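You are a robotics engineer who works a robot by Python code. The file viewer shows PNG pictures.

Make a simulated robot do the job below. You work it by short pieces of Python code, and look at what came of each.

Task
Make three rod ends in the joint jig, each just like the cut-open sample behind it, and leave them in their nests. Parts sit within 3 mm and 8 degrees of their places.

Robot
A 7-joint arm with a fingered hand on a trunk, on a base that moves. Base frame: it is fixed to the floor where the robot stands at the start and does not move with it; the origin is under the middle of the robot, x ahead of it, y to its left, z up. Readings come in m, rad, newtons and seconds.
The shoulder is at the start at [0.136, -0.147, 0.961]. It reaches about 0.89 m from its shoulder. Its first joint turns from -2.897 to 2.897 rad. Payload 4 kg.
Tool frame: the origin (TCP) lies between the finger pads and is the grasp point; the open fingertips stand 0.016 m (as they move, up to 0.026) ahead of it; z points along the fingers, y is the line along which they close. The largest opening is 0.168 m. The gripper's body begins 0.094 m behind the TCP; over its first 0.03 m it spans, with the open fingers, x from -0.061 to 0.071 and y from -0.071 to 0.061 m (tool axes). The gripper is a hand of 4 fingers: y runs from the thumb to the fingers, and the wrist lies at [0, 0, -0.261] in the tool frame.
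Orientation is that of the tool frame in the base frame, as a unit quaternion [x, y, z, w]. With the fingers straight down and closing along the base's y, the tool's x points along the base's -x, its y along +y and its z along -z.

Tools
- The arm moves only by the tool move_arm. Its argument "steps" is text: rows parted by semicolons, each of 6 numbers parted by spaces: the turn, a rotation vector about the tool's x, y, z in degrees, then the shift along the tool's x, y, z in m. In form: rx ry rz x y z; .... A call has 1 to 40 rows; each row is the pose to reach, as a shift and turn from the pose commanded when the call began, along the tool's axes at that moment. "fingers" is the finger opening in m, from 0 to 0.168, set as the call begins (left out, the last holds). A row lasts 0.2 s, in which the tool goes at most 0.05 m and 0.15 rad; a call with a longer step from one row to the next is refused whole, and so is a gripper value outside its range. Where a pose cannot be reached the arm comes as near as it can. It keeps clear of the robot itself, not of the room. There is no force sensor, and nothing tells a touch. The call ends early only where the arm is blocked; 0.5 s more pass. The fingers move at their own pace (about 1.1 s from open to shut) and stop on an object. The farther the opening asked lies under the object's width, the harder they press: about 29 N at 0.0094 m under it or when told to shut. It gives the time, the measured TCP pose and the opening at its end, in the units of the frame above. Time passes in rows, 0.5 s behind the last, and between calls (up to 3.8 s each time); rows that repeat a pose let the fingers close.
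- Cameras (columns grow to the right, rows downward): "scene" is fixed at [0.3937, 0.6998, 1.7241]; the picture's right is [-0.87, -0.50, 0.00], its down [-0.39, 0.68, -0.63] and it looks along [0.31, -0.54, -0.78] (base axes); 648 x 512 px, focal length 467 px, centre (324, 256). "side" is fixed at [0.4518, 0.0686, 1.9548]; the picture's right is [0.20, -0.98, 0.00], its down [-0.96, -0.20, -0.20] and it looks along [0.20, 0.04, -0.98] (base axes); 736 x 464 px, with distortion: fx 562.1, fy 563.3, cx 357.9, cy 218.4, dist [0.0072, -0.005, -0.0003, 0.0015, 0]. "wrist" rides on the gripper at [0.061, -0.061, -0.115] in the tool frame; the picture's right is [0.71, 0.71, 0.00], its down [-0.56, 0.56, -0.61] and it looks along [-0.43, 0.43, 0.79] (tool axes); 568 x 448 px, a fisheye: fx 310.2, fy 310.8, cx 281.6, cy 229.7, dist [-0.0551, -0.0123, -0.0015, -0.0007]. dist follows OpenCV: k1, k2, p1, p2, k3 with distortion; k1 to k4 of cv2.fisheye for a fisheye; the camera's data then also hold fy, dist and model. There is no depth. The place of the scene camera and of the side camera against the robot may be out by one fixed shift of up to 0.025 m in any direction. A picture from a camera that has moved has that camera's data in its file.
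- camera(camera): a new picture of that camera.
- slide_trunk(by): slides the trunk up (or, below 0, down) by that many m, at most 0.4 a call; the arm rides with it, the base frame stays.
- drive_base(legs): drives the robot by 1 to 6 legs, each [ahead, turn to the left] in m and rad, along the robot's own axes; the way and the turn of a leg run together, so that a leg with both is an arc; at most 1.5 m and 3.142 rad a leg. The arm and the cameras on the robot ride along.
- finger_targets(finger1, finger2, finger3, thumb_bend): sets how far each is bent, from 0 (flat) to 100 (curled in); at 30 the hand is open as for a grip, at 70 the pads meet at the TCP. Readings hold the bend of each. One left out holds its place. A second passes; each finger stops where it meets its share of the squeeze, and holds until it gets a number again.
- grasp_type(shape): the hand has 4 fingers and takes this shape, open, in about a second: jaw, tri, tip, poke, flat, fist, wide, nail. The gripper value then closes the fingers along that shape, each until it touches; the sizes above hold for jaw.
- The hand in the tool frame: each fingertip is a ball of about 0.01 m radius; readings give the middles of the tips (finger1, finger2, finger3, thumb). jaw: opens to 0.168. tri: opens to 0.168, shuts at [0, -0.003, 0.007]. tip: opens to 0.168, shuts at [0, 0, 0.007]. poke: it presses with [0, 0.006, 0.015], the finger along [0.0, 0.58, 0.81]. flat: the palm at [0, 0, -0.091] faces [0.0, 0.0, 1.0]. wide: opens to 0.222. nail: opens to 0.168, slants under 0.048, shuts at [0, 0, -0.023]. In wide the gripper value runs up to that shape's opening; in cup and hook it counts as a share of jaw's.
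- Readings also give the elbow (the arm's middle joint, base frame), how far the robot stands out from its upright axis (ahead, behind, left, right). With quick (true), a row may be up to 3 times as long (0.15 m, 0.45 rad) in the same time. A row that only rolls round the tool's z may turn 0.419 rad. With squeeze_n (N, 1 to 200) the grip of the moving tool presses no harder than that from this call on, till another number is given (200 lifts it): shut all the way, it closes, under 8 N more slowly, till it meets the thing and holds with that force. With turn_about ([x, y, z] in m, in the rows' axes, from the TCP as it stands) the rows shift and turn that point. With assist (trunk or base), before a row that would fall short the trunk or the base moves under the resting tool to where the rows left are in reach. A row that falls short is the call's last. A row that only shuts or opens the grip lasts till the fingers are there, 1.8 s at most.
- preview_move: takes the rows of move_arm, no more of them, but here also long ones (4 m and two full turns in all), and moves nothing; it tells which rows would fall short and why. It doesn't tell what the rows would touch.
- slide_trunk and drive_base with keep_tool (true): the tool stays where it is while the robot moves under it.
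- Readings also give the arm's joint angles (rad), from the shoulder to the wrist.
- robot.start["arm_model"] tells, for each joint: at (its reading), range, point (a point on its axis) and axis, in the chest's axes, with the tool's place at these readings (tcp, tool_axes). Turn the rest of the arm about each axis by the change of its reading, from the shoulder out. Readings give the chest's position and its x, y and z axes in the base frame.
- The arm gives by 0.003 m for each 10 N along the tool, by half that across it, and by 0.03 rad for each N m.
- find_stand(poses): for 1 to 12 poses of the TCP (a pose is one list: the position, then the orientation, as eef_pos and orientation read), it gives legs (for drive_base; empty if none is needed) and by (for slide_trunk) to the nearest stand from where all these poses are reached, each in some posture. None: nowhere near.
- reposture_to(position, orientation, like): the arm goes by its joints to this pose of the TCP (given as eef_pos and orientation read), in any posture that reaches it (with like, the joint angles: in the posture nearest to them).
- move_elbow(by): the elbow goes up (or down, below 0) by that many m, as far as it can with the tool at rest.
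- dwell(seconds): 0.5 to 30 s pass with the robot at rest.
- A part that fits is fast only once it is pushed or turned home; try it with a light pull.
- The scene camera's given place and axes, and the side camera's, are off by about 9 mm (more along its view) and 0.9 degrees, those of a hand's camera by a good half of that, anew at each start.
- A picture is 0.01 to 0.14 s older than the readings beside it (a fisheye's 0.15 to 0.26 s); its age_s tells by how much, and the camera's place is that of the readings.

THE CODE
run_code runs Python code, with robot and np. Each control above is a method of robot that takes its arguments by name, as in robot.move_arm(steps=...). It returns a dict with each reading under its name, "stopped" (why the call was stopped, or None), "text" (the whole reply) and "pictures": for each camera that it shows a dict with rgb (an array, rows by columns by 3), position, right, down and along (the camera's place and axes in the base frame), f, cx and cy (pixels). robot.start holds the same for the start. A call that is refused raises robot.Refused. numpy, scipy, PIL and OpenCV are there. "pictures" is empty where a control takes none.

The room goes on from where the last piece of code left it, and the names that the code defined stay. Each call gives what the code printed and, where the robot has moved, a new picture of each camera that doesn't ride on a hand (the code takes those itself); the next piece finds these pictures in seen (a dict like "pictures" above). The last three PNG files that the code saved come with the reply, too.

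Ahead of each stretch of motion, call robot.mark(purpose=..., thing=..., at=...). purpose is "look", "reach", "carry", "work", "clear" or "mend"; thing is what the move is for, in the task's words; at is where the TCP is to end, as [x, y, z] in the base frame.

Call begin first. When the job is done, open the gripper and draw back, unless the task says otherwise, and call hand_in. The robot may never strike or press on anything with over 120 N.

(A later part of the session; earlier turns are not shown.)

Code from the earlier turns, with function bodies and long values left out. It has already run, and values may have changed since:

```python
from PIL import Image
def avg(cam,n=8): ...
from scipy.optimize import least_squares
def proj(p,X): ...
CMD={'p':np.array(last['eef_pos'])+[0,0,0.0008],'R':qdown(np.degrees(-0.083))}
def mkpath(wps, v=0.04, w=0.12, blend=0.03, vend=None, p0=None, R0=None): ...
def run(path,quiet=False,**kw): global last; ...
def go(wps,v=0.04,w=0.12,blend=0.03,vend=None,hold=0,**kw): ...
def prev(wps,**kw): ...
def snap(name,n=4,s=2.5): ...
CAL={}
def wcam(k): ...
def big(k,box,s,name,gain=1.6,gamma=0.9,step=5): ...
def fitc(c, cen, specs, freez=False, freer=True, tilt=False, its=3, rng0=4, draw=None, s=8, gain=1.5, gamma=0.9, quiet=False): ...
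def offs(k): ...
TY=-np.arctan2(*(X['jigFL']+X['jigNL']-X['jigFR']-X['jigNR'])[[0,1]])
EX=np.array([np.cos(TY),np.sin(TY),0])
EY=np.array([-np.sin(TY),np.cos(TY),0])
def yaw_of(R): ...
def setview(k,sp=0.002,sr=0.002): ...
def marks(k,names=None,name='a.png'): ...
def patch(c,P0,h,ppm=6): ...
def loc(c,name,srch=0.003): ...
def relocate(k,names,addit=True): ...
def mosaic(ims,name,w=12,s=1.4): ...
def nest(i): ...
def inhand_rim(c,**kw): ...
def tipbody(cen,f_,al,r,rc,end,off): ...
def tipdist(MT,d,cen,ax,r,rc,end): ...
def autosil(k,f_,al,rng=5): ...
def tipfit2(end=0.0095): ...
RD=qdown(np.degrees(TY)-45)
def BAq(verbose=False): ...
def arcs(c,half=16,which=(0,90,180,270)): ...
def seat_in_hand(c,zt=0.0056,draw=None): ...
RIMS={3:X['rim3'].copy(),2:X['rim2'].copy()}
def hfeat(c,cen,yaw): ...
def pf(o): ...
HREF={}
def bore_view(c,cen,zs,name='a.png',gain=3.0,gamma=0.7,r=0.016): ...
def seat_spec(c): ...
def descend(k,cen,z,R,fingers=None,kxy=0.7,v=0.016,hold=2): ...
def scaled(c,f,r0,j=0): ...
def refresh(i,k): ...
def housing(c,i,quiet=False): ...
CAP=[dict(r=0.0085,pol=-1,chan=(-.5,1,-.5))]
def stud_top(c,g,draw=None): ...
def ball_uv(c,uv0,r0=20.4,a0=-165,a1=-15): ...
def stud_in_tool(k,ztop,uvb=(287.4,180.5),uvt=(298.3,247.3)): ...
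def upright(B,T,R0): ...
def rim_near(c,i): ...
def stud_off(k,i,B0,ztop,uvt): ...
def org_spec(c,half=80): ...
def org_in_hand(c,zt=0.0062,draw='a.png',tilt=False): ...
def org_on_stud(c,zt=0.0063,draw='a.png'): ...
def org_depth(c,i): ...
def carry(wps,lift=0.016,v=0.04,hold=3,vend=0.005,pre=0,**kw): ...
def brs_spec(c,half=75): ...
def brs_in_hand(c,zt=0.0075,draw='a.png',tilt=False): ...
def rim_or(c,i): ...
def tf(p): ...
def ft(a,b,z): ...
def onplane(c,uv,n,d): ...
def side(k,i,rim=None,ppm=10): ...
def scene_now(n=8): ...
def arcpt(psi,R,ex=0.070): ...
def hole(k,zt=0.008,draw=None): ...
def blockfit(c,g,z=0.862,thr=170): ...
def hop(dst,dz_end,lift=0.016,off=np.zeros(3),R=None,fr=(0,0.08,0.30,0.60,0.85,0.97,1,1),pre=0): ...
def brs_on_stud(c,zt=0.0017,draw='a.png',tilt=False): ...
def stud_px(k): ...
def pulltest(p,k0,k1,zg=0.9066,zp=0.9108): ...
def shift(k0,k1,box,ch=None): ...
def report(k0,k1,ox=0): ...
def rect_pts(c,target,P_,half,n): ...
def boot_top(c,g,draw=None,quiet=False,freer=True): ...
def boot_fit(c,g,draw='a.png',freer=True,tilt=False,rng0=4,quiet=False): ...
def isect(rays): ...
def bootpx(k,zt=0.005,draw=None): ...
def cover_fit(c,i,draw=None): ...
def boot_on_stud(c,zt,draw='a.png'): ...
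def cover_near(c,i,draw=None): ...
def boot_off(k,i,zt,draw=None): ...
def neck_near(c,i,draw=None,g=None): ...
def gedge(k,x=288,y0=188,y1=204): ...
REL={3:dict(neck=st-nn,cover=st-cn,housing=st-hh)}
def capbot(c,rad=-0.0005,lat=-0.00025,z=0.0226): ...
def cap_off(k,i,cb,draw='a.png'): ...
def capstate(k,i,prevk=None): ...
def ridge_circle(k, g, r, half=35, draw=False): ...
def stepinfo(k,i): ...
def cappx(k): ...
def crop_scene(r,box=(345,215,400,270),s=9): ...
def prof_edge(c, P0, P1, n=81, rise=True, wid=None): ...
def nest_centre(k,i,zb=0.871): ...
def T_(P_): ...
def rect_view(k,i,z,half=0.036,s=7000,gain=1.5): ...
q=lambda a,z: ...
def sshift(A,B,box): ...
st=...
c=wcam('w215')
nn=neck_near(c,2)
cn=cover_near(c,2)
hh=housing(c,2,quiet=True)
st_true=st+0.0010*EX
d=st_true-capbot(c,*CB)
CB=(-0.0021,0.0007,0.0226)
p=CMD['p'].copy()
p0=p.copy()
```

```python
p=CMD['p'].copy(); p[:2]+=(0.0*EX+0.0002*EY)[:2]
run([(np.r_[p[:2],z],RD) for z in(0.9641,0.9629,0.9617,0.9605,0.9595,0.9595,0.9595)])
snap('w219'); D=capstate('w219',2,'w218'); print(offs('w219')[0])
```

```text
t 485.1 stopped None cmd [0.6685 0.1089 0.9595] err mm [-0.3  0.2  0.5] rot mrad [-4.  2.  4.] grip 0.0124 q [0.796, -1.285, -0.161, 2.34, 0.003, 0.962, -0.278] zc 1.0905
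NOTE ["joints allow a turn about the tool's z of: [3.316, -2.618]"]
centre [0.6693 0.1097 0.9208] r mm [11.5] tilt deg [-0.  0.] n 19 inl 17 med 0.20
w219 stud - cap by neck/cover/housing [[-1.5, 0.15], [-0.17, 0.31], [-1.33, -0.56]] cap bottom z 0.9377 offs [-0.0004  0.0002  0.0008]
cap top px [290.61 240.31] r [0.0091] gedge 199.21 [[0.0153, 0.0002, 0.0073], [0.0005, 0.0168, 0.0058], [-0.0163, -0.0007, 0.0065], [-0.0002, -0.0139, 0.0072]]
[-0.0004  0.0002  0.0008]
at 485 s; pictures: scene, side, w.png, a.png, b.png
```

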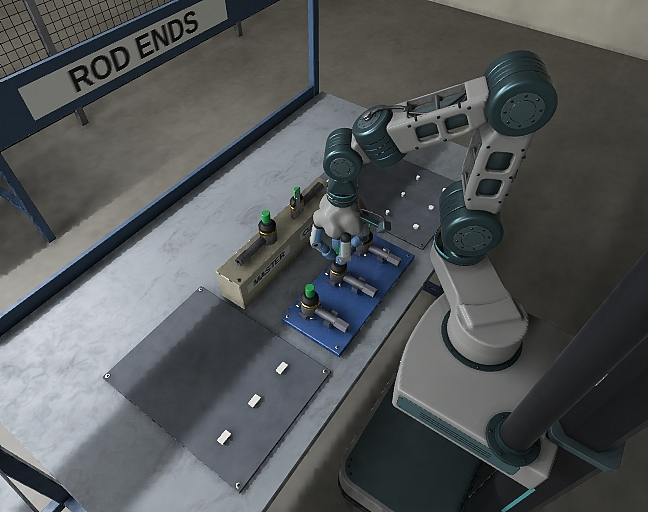

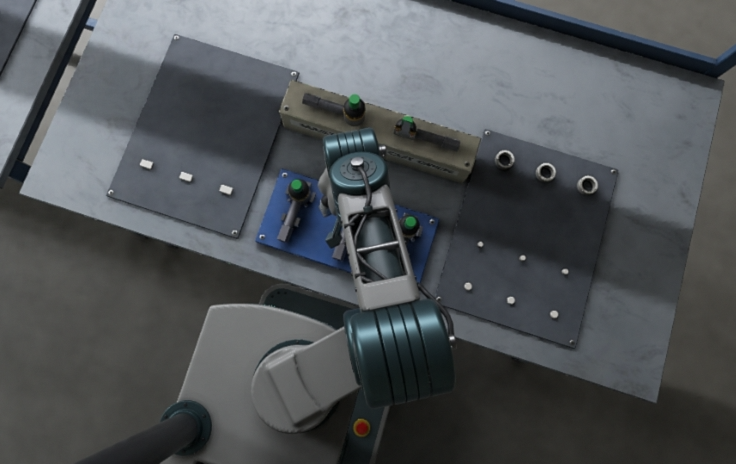

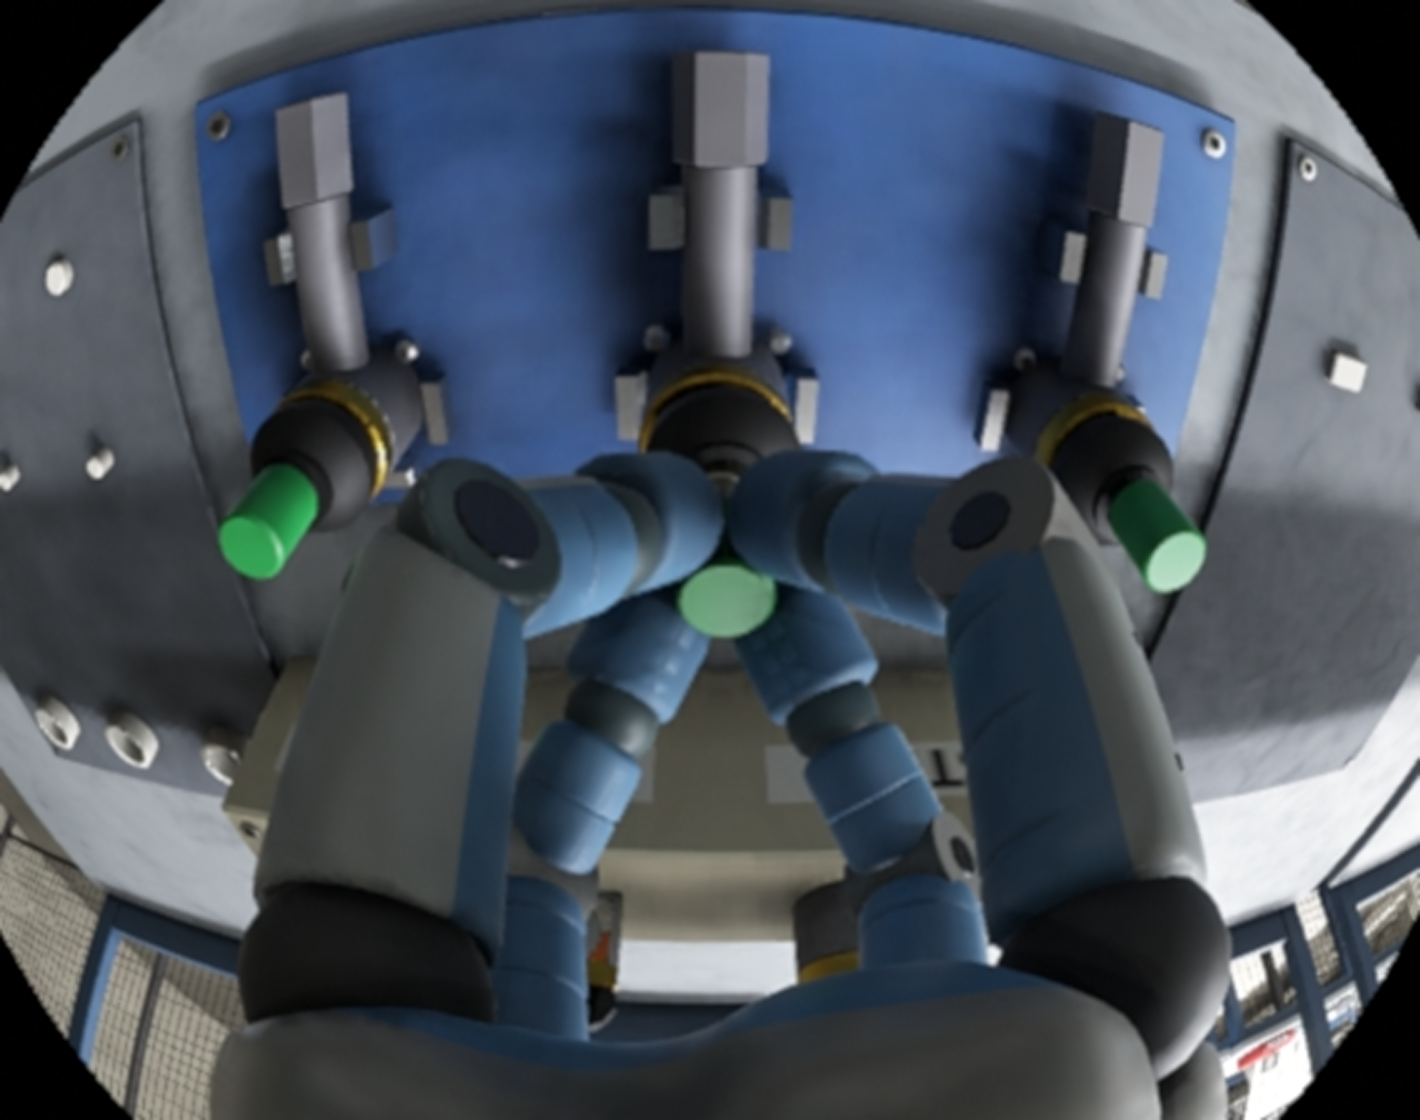

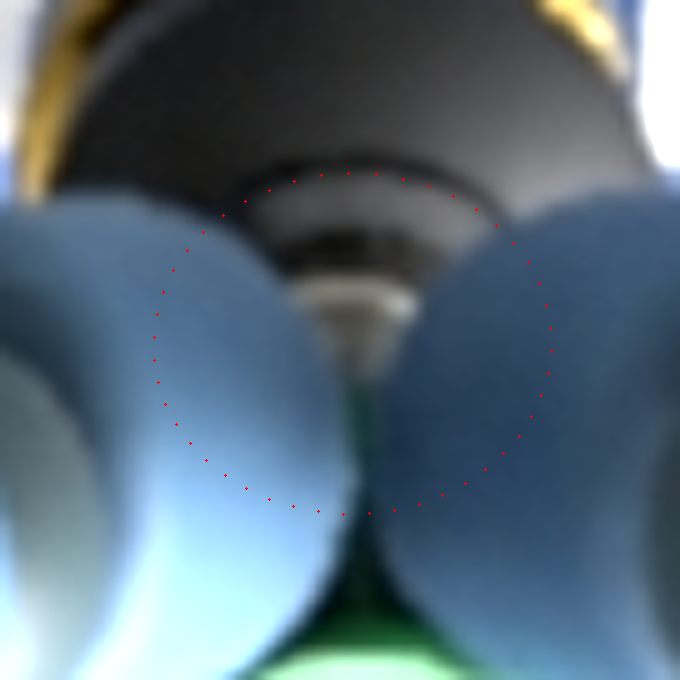

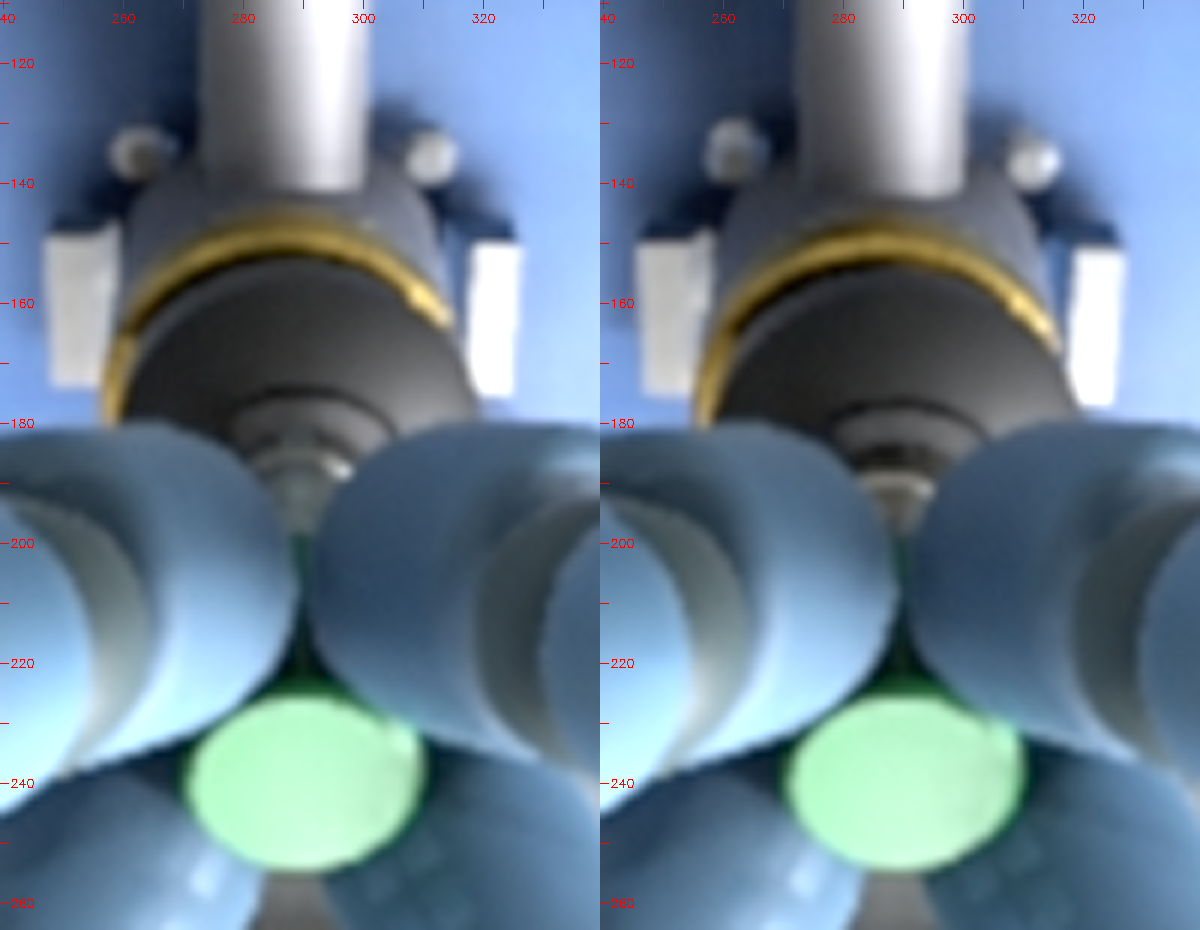

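```python
P1=CMD['p'].copy(); q=lambda a,z:(np.r_[(P1+a*EX)[:2],z],RD)
robot.mark(purpose='work',thing='green cap',at=[float(P1[0]),float(P1[1]),0.9445])
run([q(-0.0003,0.9565),q(-0.0006,0.953)]+[q(-0.0007,z) for z in(0.949,0.9455,0.942,0.939,0.9365,0.936,0.936)],fingers=0.0,squeeze_n=22)
snap('w220'); cappx('w220'); SA=avg('scene',8)
zp=wcam('w220')['tool'][0][2]; print('pressed at',zp)
if 0.9425<zp<0.9456:
    run([q(-0.0007,0.940),q(-0.0007,0.944),q(-0.0005,0.947),q(-0.0003,0.9495),q(-0.0003,0.9512),q(-0.0003,0.9512),q(-0.0003,0.9512)])
    snap('w221'); cappx('w221'); SB=avg('scene',8)
    for nm,bx in dict(ring=(328,270,343,280),junction=(342,273,352,283),hexend=(367,287,380,298)).items(): print(nm,sshift(SA,SB,bx))
    for nm,bx in dict(hexend=(268,14,310,28),hexin=(268,62,310,76),cradleR=(300,78,322,108),pinR=(304,136,320,150),junction=(272,146,302,156),cover=(270,156,305,170),blockL=(238,150,256,178)).items(): print(nm,shift('w220','w221',bx),end='; ')
    Image.fromarray(np.hstack([big(S_,(315,245,385,305),10,None,gain=1.5,gamma=0.75,step=10) for S_ in(SA,SB)])).save('a.png')
    Image.fromarray(np.hstack([big(q_,(235,5,340,265),4,None,gain=1.6,gamma=0.75,step=10) for q_ in('w220','w221')])).save('b.png')
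```

```text
t 487.1 stopped None cmd [0.6678 0.109  0.936 ] err mm [0.5 0.2 8.6] rot mrad [-1. -6.  4.] grip 0.0146 q [0.794, -1.281, -0.131, 2.375, 0.002, 0.894, -0.279] zc 1.0911
NOTE ["joints allow a turn about the tool's z of: [3.316, -2.618]"]
w220 tool [0.6675 0.1091 0.9447] offs [-0.0003  0.0001  0.0087] cap top px [290.32 242.18] [0.0097] 0.0146
pressed at 0.9446725814834174
t 488.7 stopped None cmd [0.6682 0.1089 0.9512] err mm [-0.9 -0.3 -0.7] rot mrad [-2.  1.  4.] grip 0.0144 q [0.794, -1.281, -0.148, 2.368, 0.002, 0.923, -0.278] zc 1.0914
NOTE ["joints allow a turn about the tool's z of: [3.316, -2.618]"]
w221 tool [0.6666 0.1086 0.9509] offs [-0.0016 -0.0003 -0.0003] cap top px [290.12 241.89] [0.0088] 0.0144
ring (array([ 0.31, -0.37]), np.float64(0.9))
junction (array([ 0.19, -0.25]), np.float64(0.97))
hexend (array([0.11, 0.51]), np.float64(0.97))
hexend (array([1.49, 1.39]), np.float64(0.96)); hexin (array([ 1.21, -0.11]), np.float64(0.94)); cradleR (array([0.25, 0.35]), np.float64(0.99)); pinR (array([ 0.09, -0.86]), np.float64(0.92)); junction (array([ 0.3 , -1.88]), np.float64(0.96)); cover (array([ 0.38, -3.18]), np.float64(0.8)); blockL (array([ 1.71, -1.89]), np.float64(0.97));
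at 489 s; pictures: scene, side, w.png, a.png, b.png
```

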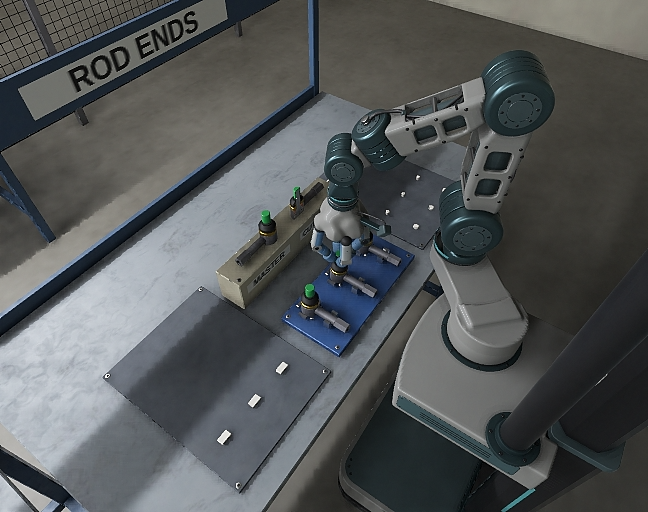

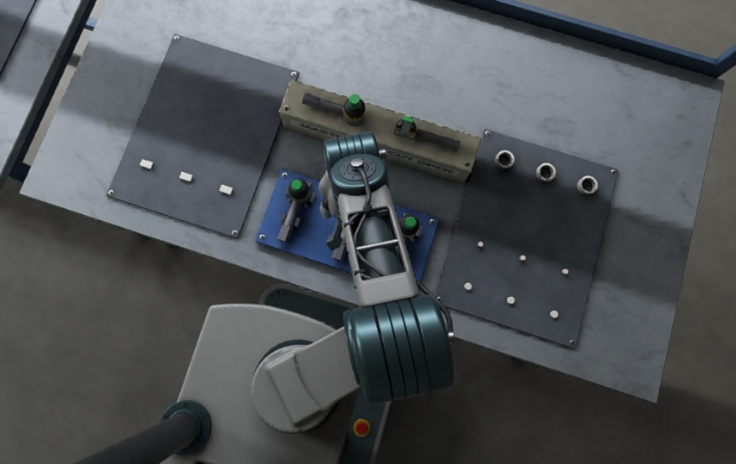

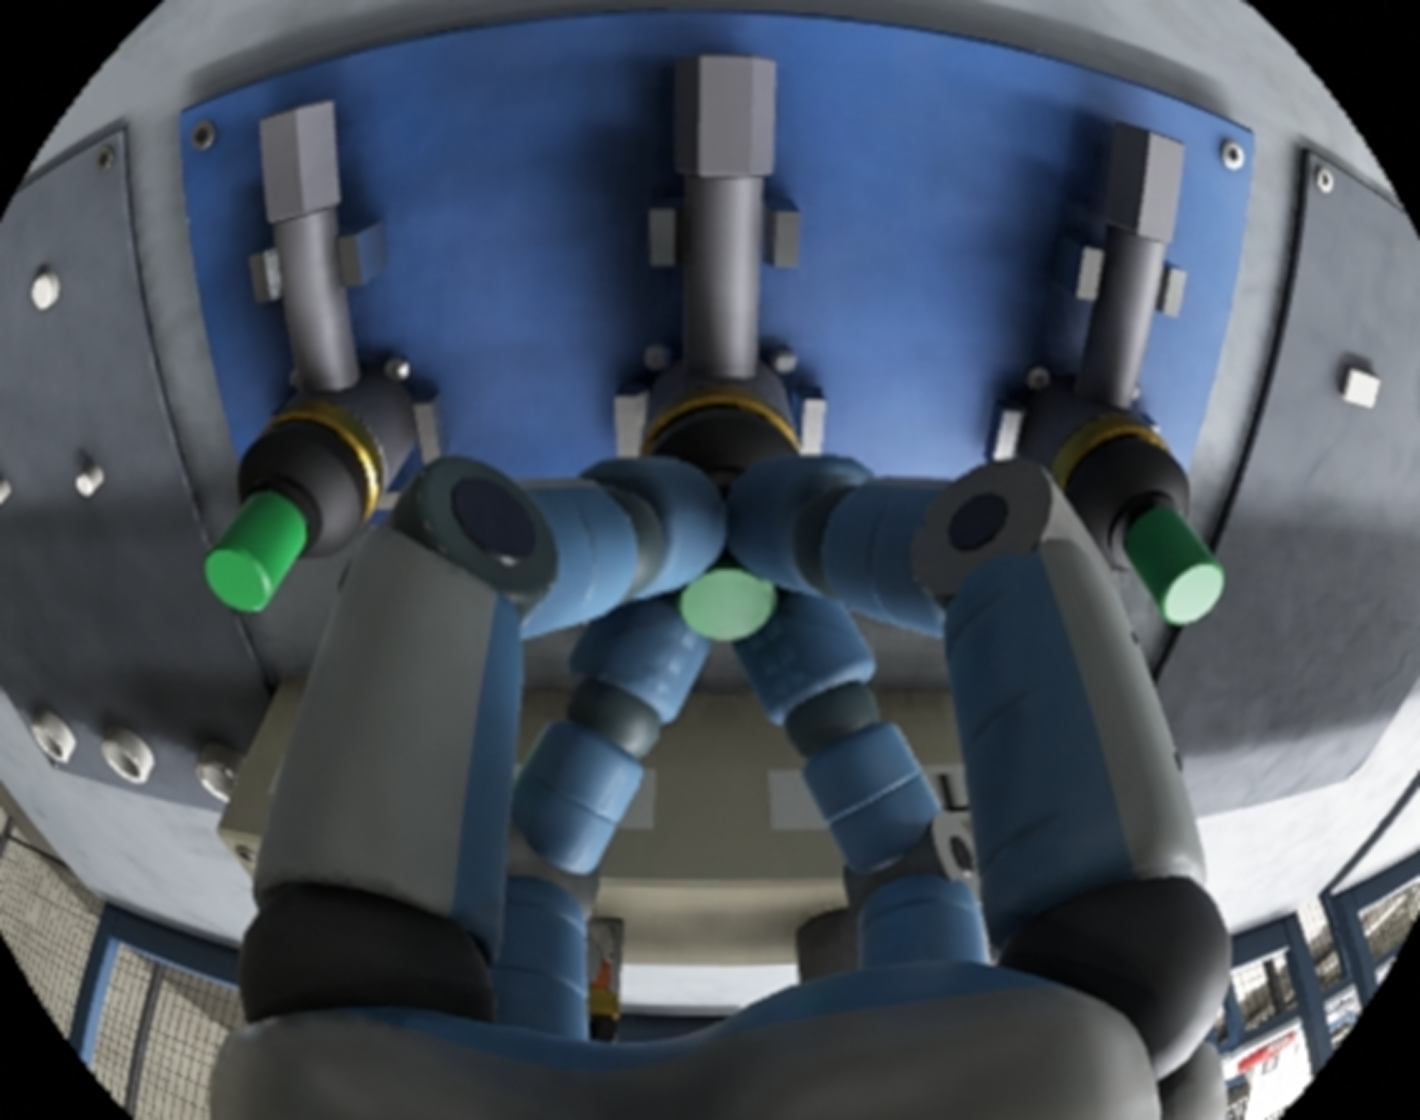

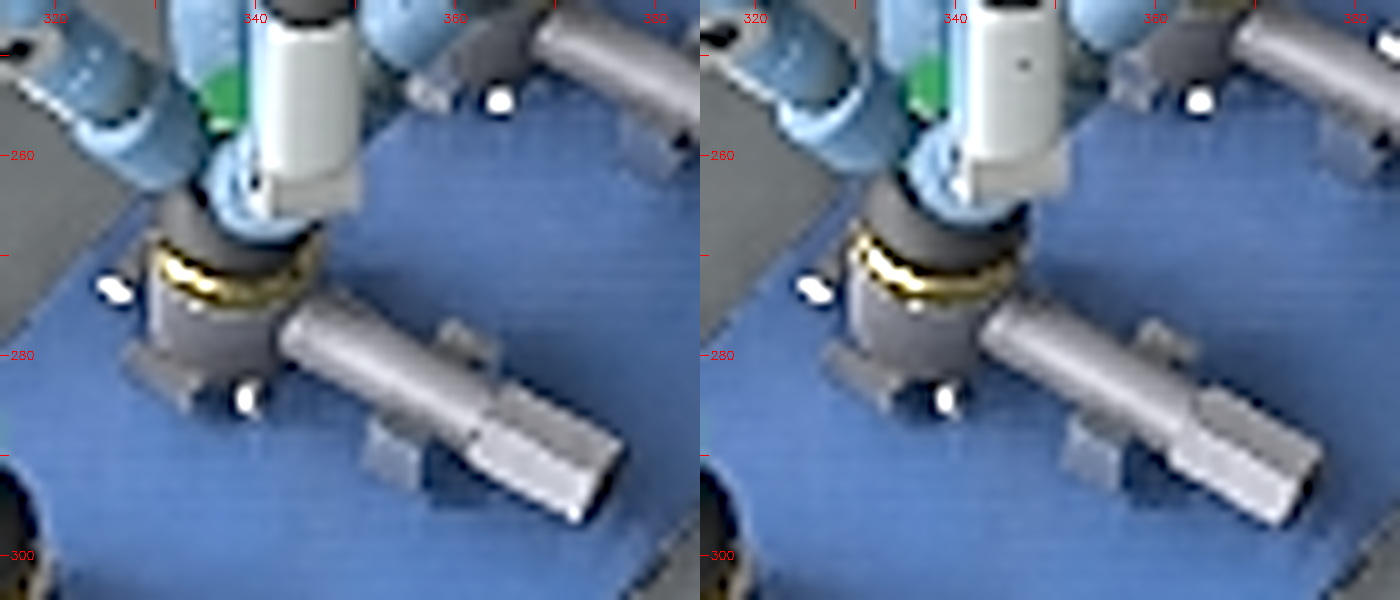

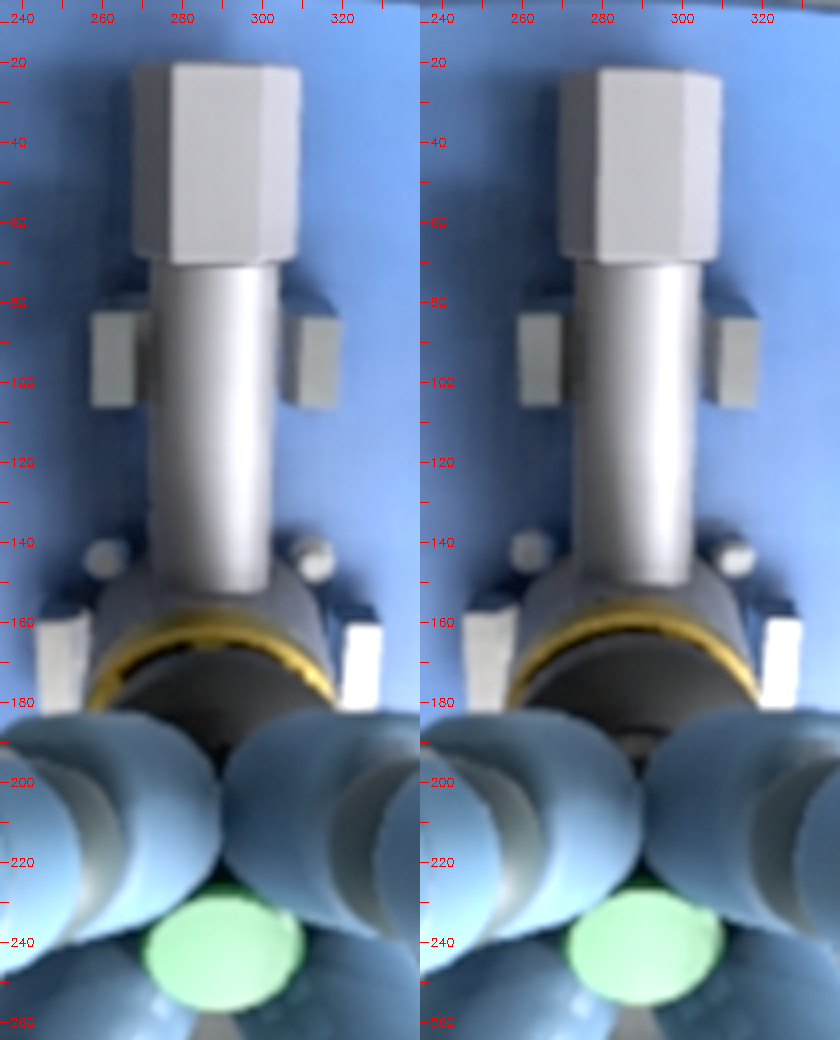

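```python
run([q(0.0001,0.9495),q(0.0005,0.9475),q(0.0006,0.9455),q(0.0005,0.944),q(0.0005,0.9436),q(0.0005,0.9436)])
snap('w222'); cappx('w222'); SC=avg('scene',8)
for nm,bx in dict(ring=(328,270,343,280),junction=(342,273,352,283),hexend=(367,287,380,298)).items(): print(nm,sshift(SA,SC,bx))
for nm,bx in dict(hexend=(268,14,310,28),hexin=(268,62,310,76),cradleR=(300,78,322,108),pinR=(304,136,320,150),junction=(272,146,302,156),cover=(270,156,305,170),blockL=(238,150,256,178)).items(): print(nm,shift('w220','w222',bx),end='; ')
Image.fromarray(np.hstack([big(q_,(235,5,340,265),4,None,gain=1.6,gamma=0.75,step=10) for q_ in('w220','w222')])).save('b.png')
```

```text
t 490.1 stopped None cmd [0.669  0.1089 0.9436] err mm [-1.2  1.   1.4] rot mrad [-2.  1.  4.] grip 0.0146 q [0.787, -1.278, -0.133, 2.372, 0.003, 0.904, -0.276] zc 1.0915
NOTE ["joints allow a turn about the tool's z of: [3.316, -2.618]"]
w222 tool [0.6674 0.1098 0.9449] offs [-0.0016  0.001   0.0013] cap top px [290.74 241.99] [0.0091] 0.0146
ring (array([-0.27, -0.13]), np.float64(0.9))
junction (array([-0.22, -0.1 ]), np.float64(0.99))
hexend (array([-0.35, -0.19]), np.float64(0.98))
hexend (array([-2. ,  0.6]), np.float64(0.99)); hexin (array([-1.89,  0.15]), np.float64(0.98)); cradleR (array([-1.94, -1.46]), np.float64(0.99)); pinR (array([-1.88, -1.26]), np.float64(0.91)); junction (array([-2.09, -0.19]), np.float64(0.96)); cover (array([-2.36, -0.38]), np.float64(0.86)); blockL (array([-1.44, -1.71]), np.float64(0.97));
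at 490 s; pictures: scene, side, w.png, b.png
```

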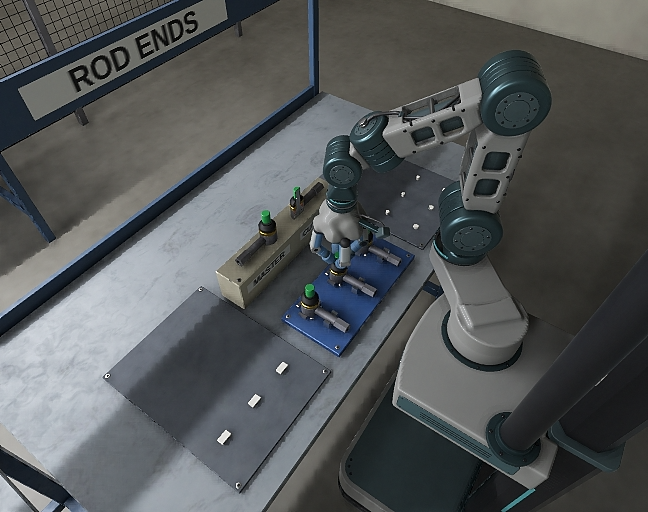

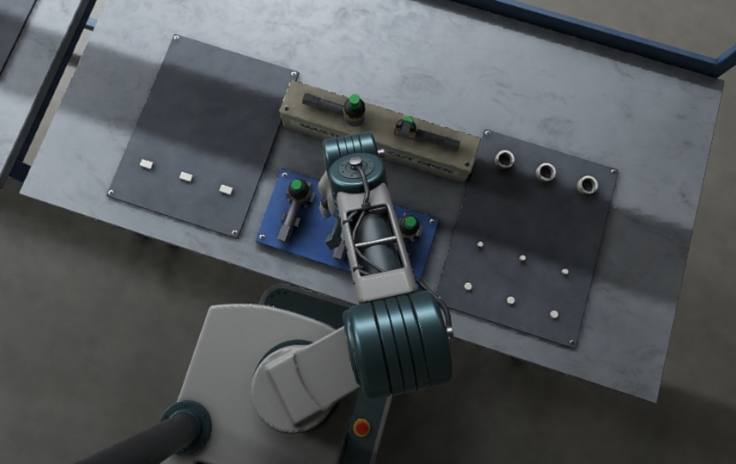

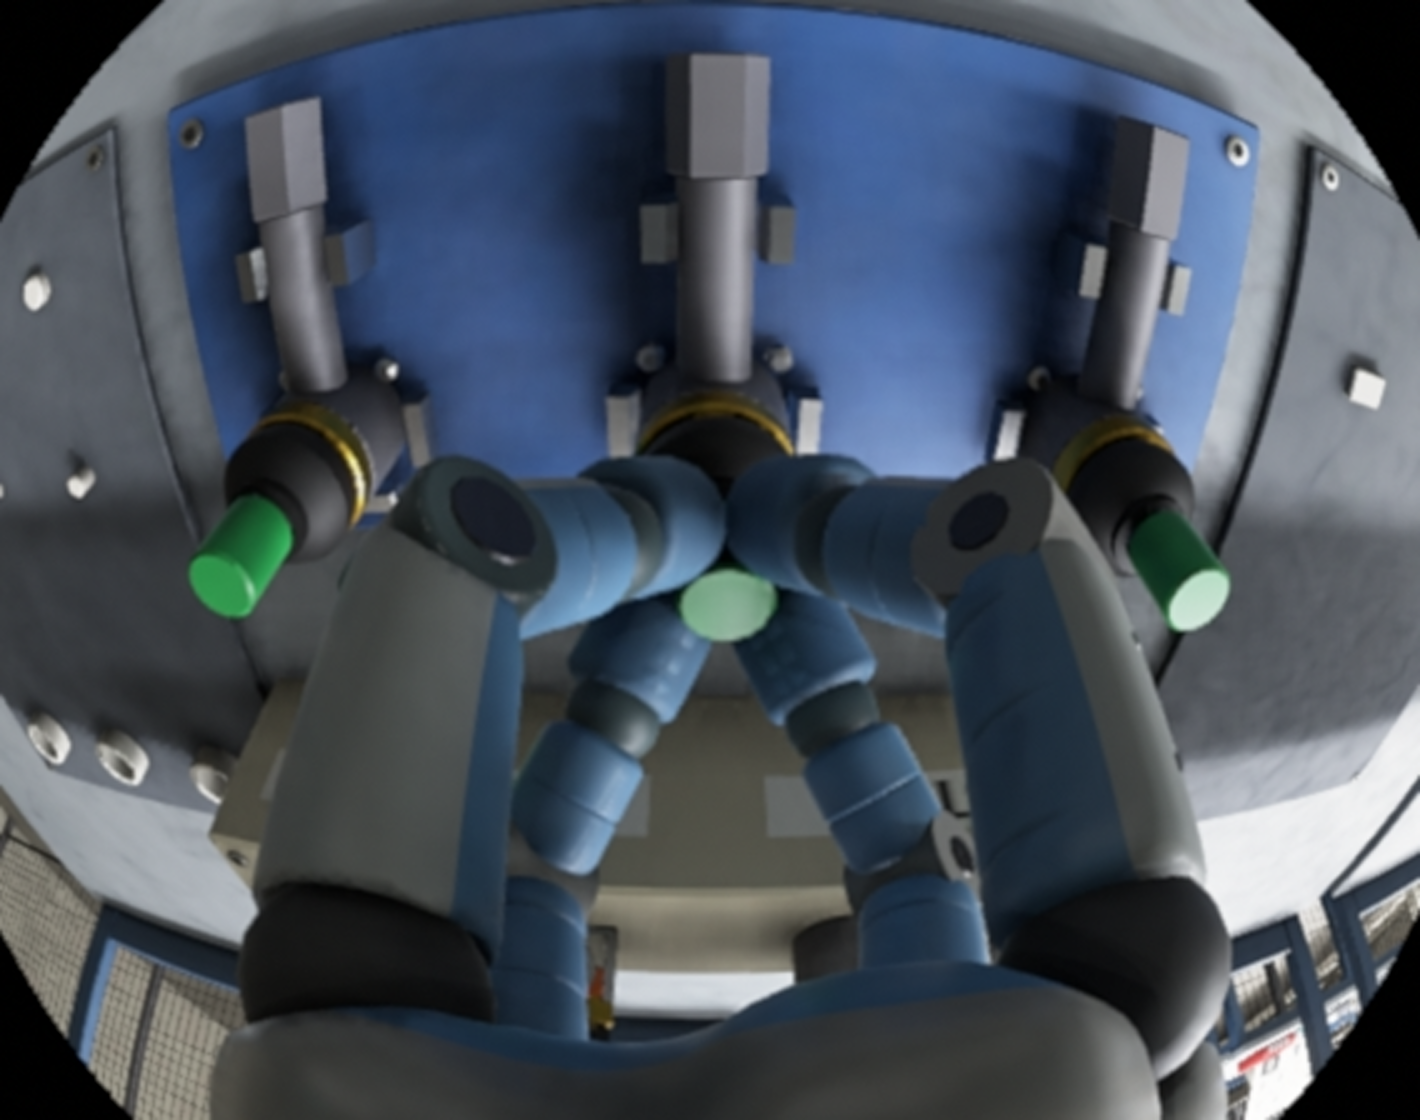

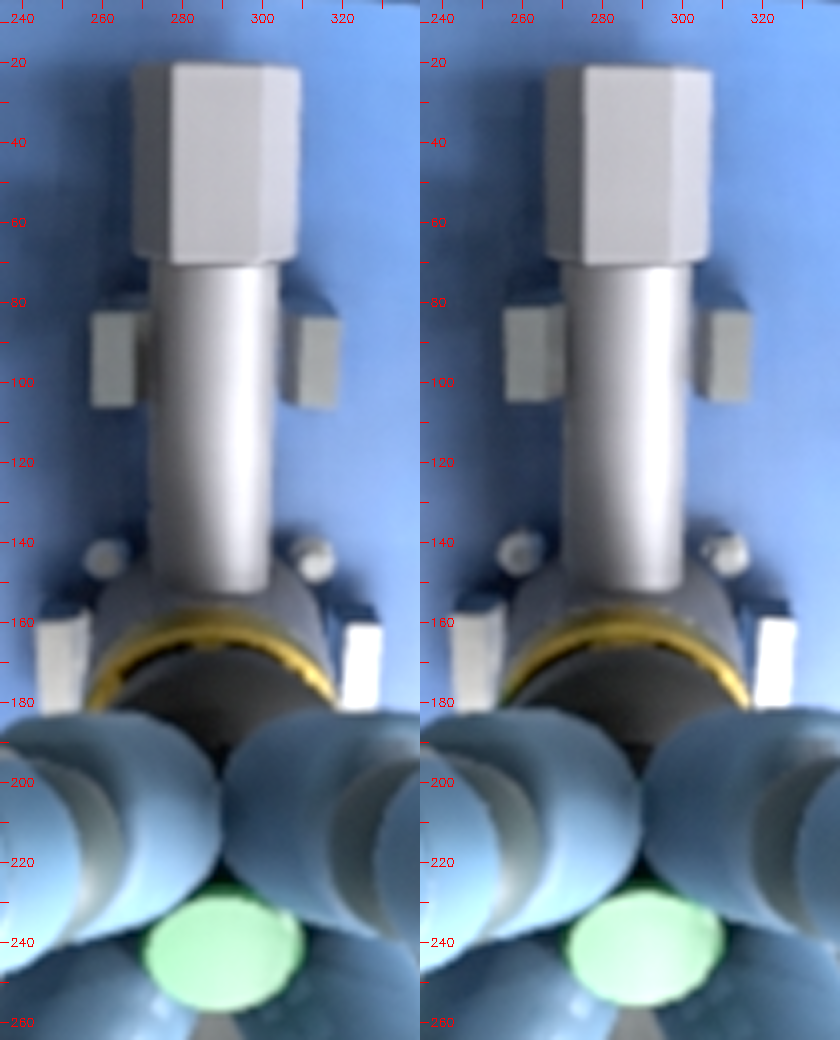

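```python
p=CMD['p'].copy()
robot.mark(purpose='clear',thing='green cap',at=[float(p[0]),float(p[1]),1.02])
path=[(p+[0,0,0.0008],RD),(p+[0,0,0.0015],RD)]
path+=mkpath([(np.r_[p[:2],1.02],RD)],v=0.025,vend=0.008,p0=path[-1][0],R0=RD); path+=[path[-1]]
run(path,fingers=0.05,squeeze_n=10)
snap('w223',n=6); c=wcam('w223')
Image.fromarray(big('w223',(110,10,460,215),4,None,gain=1.5,gamma=0.75,step=10)).save('a.png')
y=np.degrees(TY)+180
for k,i in(('w200',3),('w211',1),('w223',2)):
    c=wcam(k); nc,o=nest_centre(k,i); h=housing(c,i,quiet=True); ft_=fitc(c,np.r_[RIMS[i][:2],0.9463],CAP,rng0=5,its=4,quiet=True)
    f1=fitc(c,RIMS[i]+[0,0,0.008],[dict(r=0.0184,pol=1,chan=(.5,.5,-1),ang=[(y-62,y+62)])],rng0=3,its=4,freer=False,quiet=True)
    print(k,i,'housing-side blocks',((tf(h)-tf(nc))[0,:2]*1000).round(2),'cap top - housing',((tf(ft_['cen'])-tf(h))[0,:2]*1000).round(2),'boot foot - housing',((tf(f1['cen'])-tf(h))[0,:2]*1000).round(2))
```

```text
t 493.1 stopped None cmd [0.669  0.1089 1.02  ] err mm [-2.6  0.   0.3] rot mrad [-2.  1.  4.] grip 0.0495 q [0.876, -1.379, -0.209, 2.162, 0.005, 1.19, -0.265] zc 1.0911
NOTE ["joints allow a turn about the tool's z of: [3.316, -2.618]"]
w200 3 housing-side blocks [-3.27  0.73] cap top - housing [-0.45 -0.11] boot foot - housing [-0.07 -0.86]
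w211 1 housing-side blocks [-3.21  0.83] cap top - housing [ 1.75 -0.67] boot foot - housing [ 1.1  -1.27]
w223 2 housing-side blocks [-1.58  1.  ] cap top - housing [-0.04 -0.63] boot foot - housing [-0.14 -1.02]
at 493 s; pictures: scene, side, w.png, a.png
```

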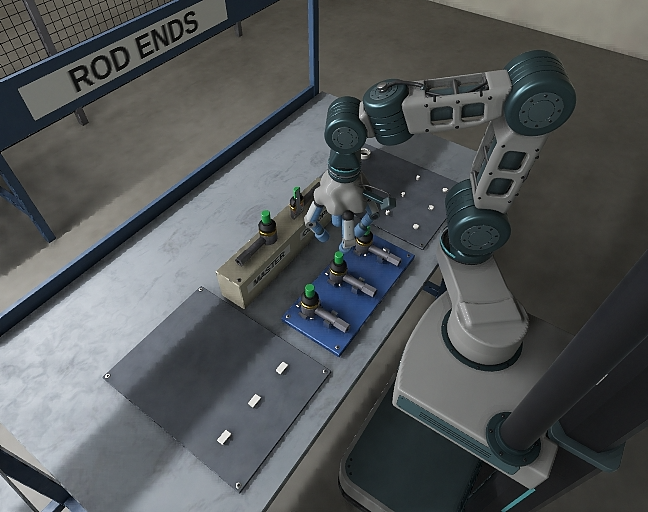

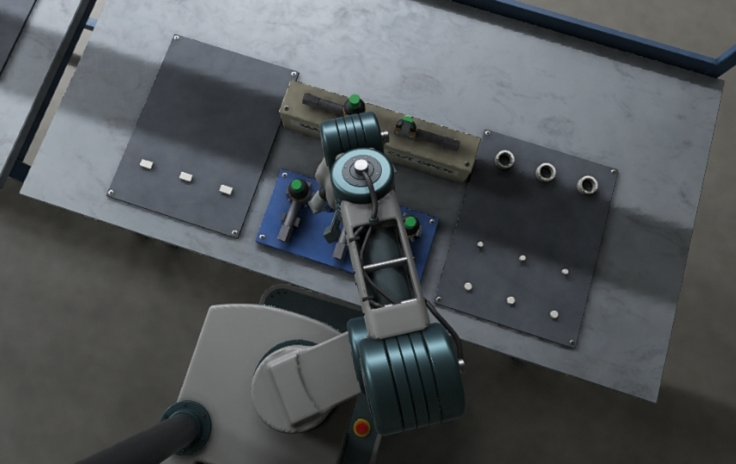

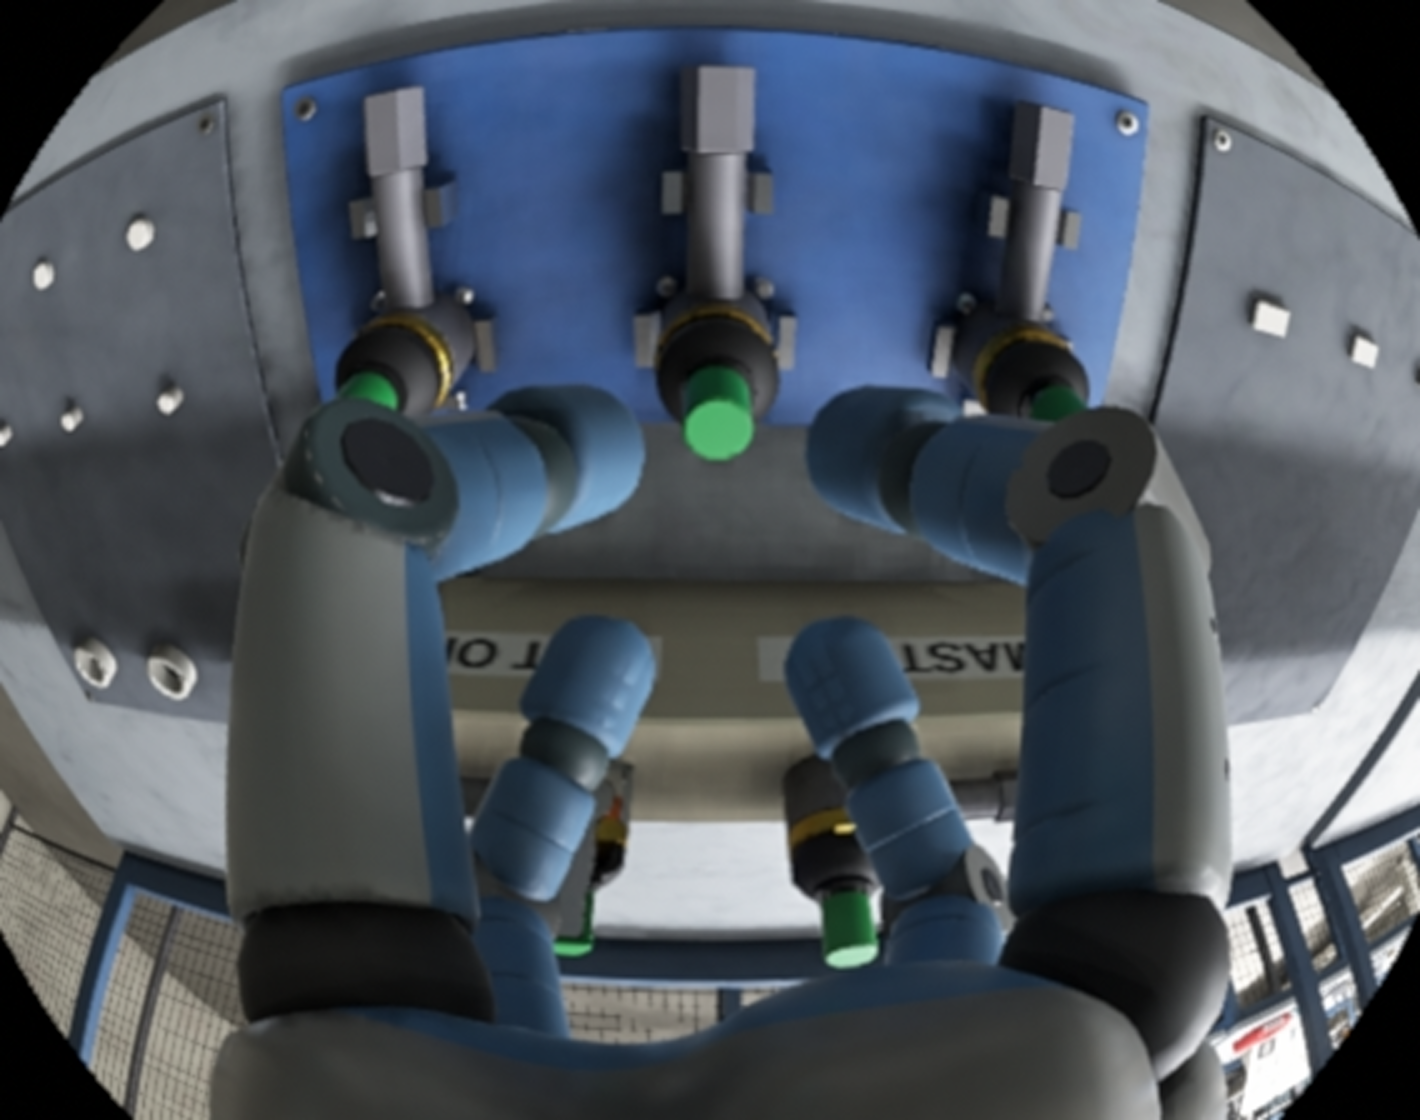

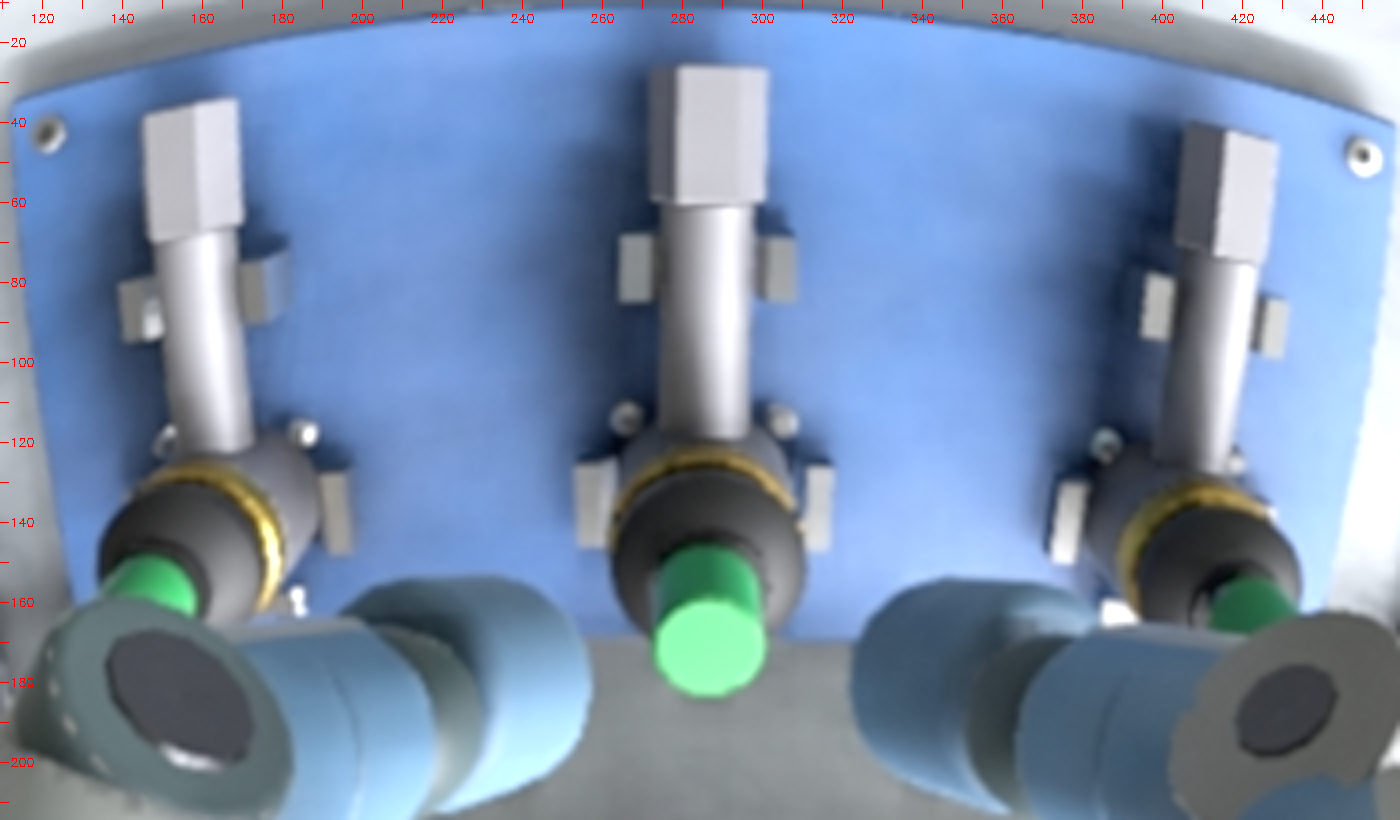

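```python
NC={1:(-0.65,0.35),2:(-0.65,-109.95),3:(-0.65,-220.05)}
Xc=CAL['X']
def blob(c,P_,r=0.0034):
    # circle fit round a pin or screw head
    return fitc(c,P_,[dict(r=r,pol=-1,ming=1)],rng0=3,its=4,freer=False,quiet=True)['cen']
for k in('w215','w219','w222','w223'):
    c=wcam(k); out=[]
    dd=[]
    for n_,r_ in(('jigNL',0.0046),('jigNR',0.0046),('pin2L',0.0033),('pin2R',0.0033),('pin3L',0.0033),('pin1R',0.0033)):
        P_=np.array(Xc[n_]); dd.append((tf(blob(c,P_,r_))-tf(P_))[0,:2]*1000)
    dd=np.array(dd); off=np.median(dd,0)
    for i in(1,2,3):
        o=hfeat(c,RIMS[i],TY); R_=HREF[i]; dx=np.mean([o['hexin']-R_['hexin'],o['hexout']-R_['hexout']])
        out.append(round((tf(RIMS[i])[0,0]+dx)*1000-off[0]-NC[i][0],2))
    print(k,'pose offset',off.round(2),dd[:,0].round(1),'housing EX from the nest middle',out)
# caps: two-view fit
def cap3d(i,ks):
    cs=[wcam(k) for k in ks]; px=[]
    for c in cs:
        f_=fitc(c,np.r_[RIMS[i][:2],0.9463],[dict(r=0.0088,pol=-1,chan=(-.5,1,-.5),ming=2)],rng0=4,its=4,freer=False,quiet=True); px.append(proj(c,f_['cen'])[0])
    so=least_squares(lambda x:np.concatenate([proj(c,x)[0]-u for c,u in zip(cs,px)]),np.r_[RIMS[i][:2],0.9463],x_scale=1e-3); return so.x,np.abs(so.fun).max()
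for i,ks in((3,['w204','w205','w215','w216','w219']),(1,['w211','w215','w216','w219'])):
    x,e=cap3d(i,ks); print(i,(tf(x)[0]*1000-np.r_[NC[i],0]).round(1),round(e,2))
```

```text
w215 pose offset [ 0.04 -0.54] [ 0.6  0.5  0.2 -0.3 -0.5 -0.1] housing EX from the nest middle [np.float64(0.73), np.float64(-0.25), np.float64(-0.86)]
w219 pose offset [-0.46 -0.15] [-0.1 -0.3 -0.3 -1.3 -0.7 -0.6] housing EX from the nest middle [np.float64(0.61), np.float64(-0.24), np.float64(-0.99)]
w222 pose offset [-1.44 -0.31] [-0.9 -1.1 -1.8 -1.3 -1.8 -1.6] housing EX from the nest middle [np.float64(0.77), np.float64(0.96), np.float64(-0.71)]
w223 pose offset [-0.43 -0.19] [-0.3 -0.5 -0.4 -0.8 -1.  -0.2] housing EX from the nest middle [np.float64(0.18), np.float64(0.49), np.float64(-1.22)]
3 [ -2.4  -0.5 946.9] 0.61
1 [  1.6   0.4 944.7] 1.13
at 493 s; pictures: none, as the robot has not moved
```

```python
tgt=np.array([0.635,0.16,1.10]); t_=prev([(tgt,RD)]); print(t_)
if 'every row is in reach' in t_:
    robot.mark(purpose='clear',thing='rod ends',at=[float(v) for v in tgt])
    go([(tgt,RD)],v=0.035,hold=1,fingers=0.11)
snap('w224',n=4)
S_=avg('scene',6); Image.fromarray(big(S_,(205,170,425,365),5,None,gain=1.3,gamma=0.8,step=20)).save('a.png')
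```

```text
every row is in reach
fingertips at the last pose, as now bent (base frame): [[0.612, 0.187, 1.093], [0.661, 0.181, 1.094], [0.656, 0.133, 1.093], [0.608, 0.138, 1.093]]
t 494.8 stopped None cmd [0.635 0.16  1.1  ] err mm [-0.3 -0.4 -1. ] rot mrad [-2.  1.  4.] grip 0.1098 q [0.735, -1.473, -0.339, 2.002, 0.024, 1.48, -0.049] zc 1.0911
NOTE ["joints allow a turn about the tool's z of: [4.189, -2.967]"]
at 495 s; pictures: scene, side, w.png, a.png
```

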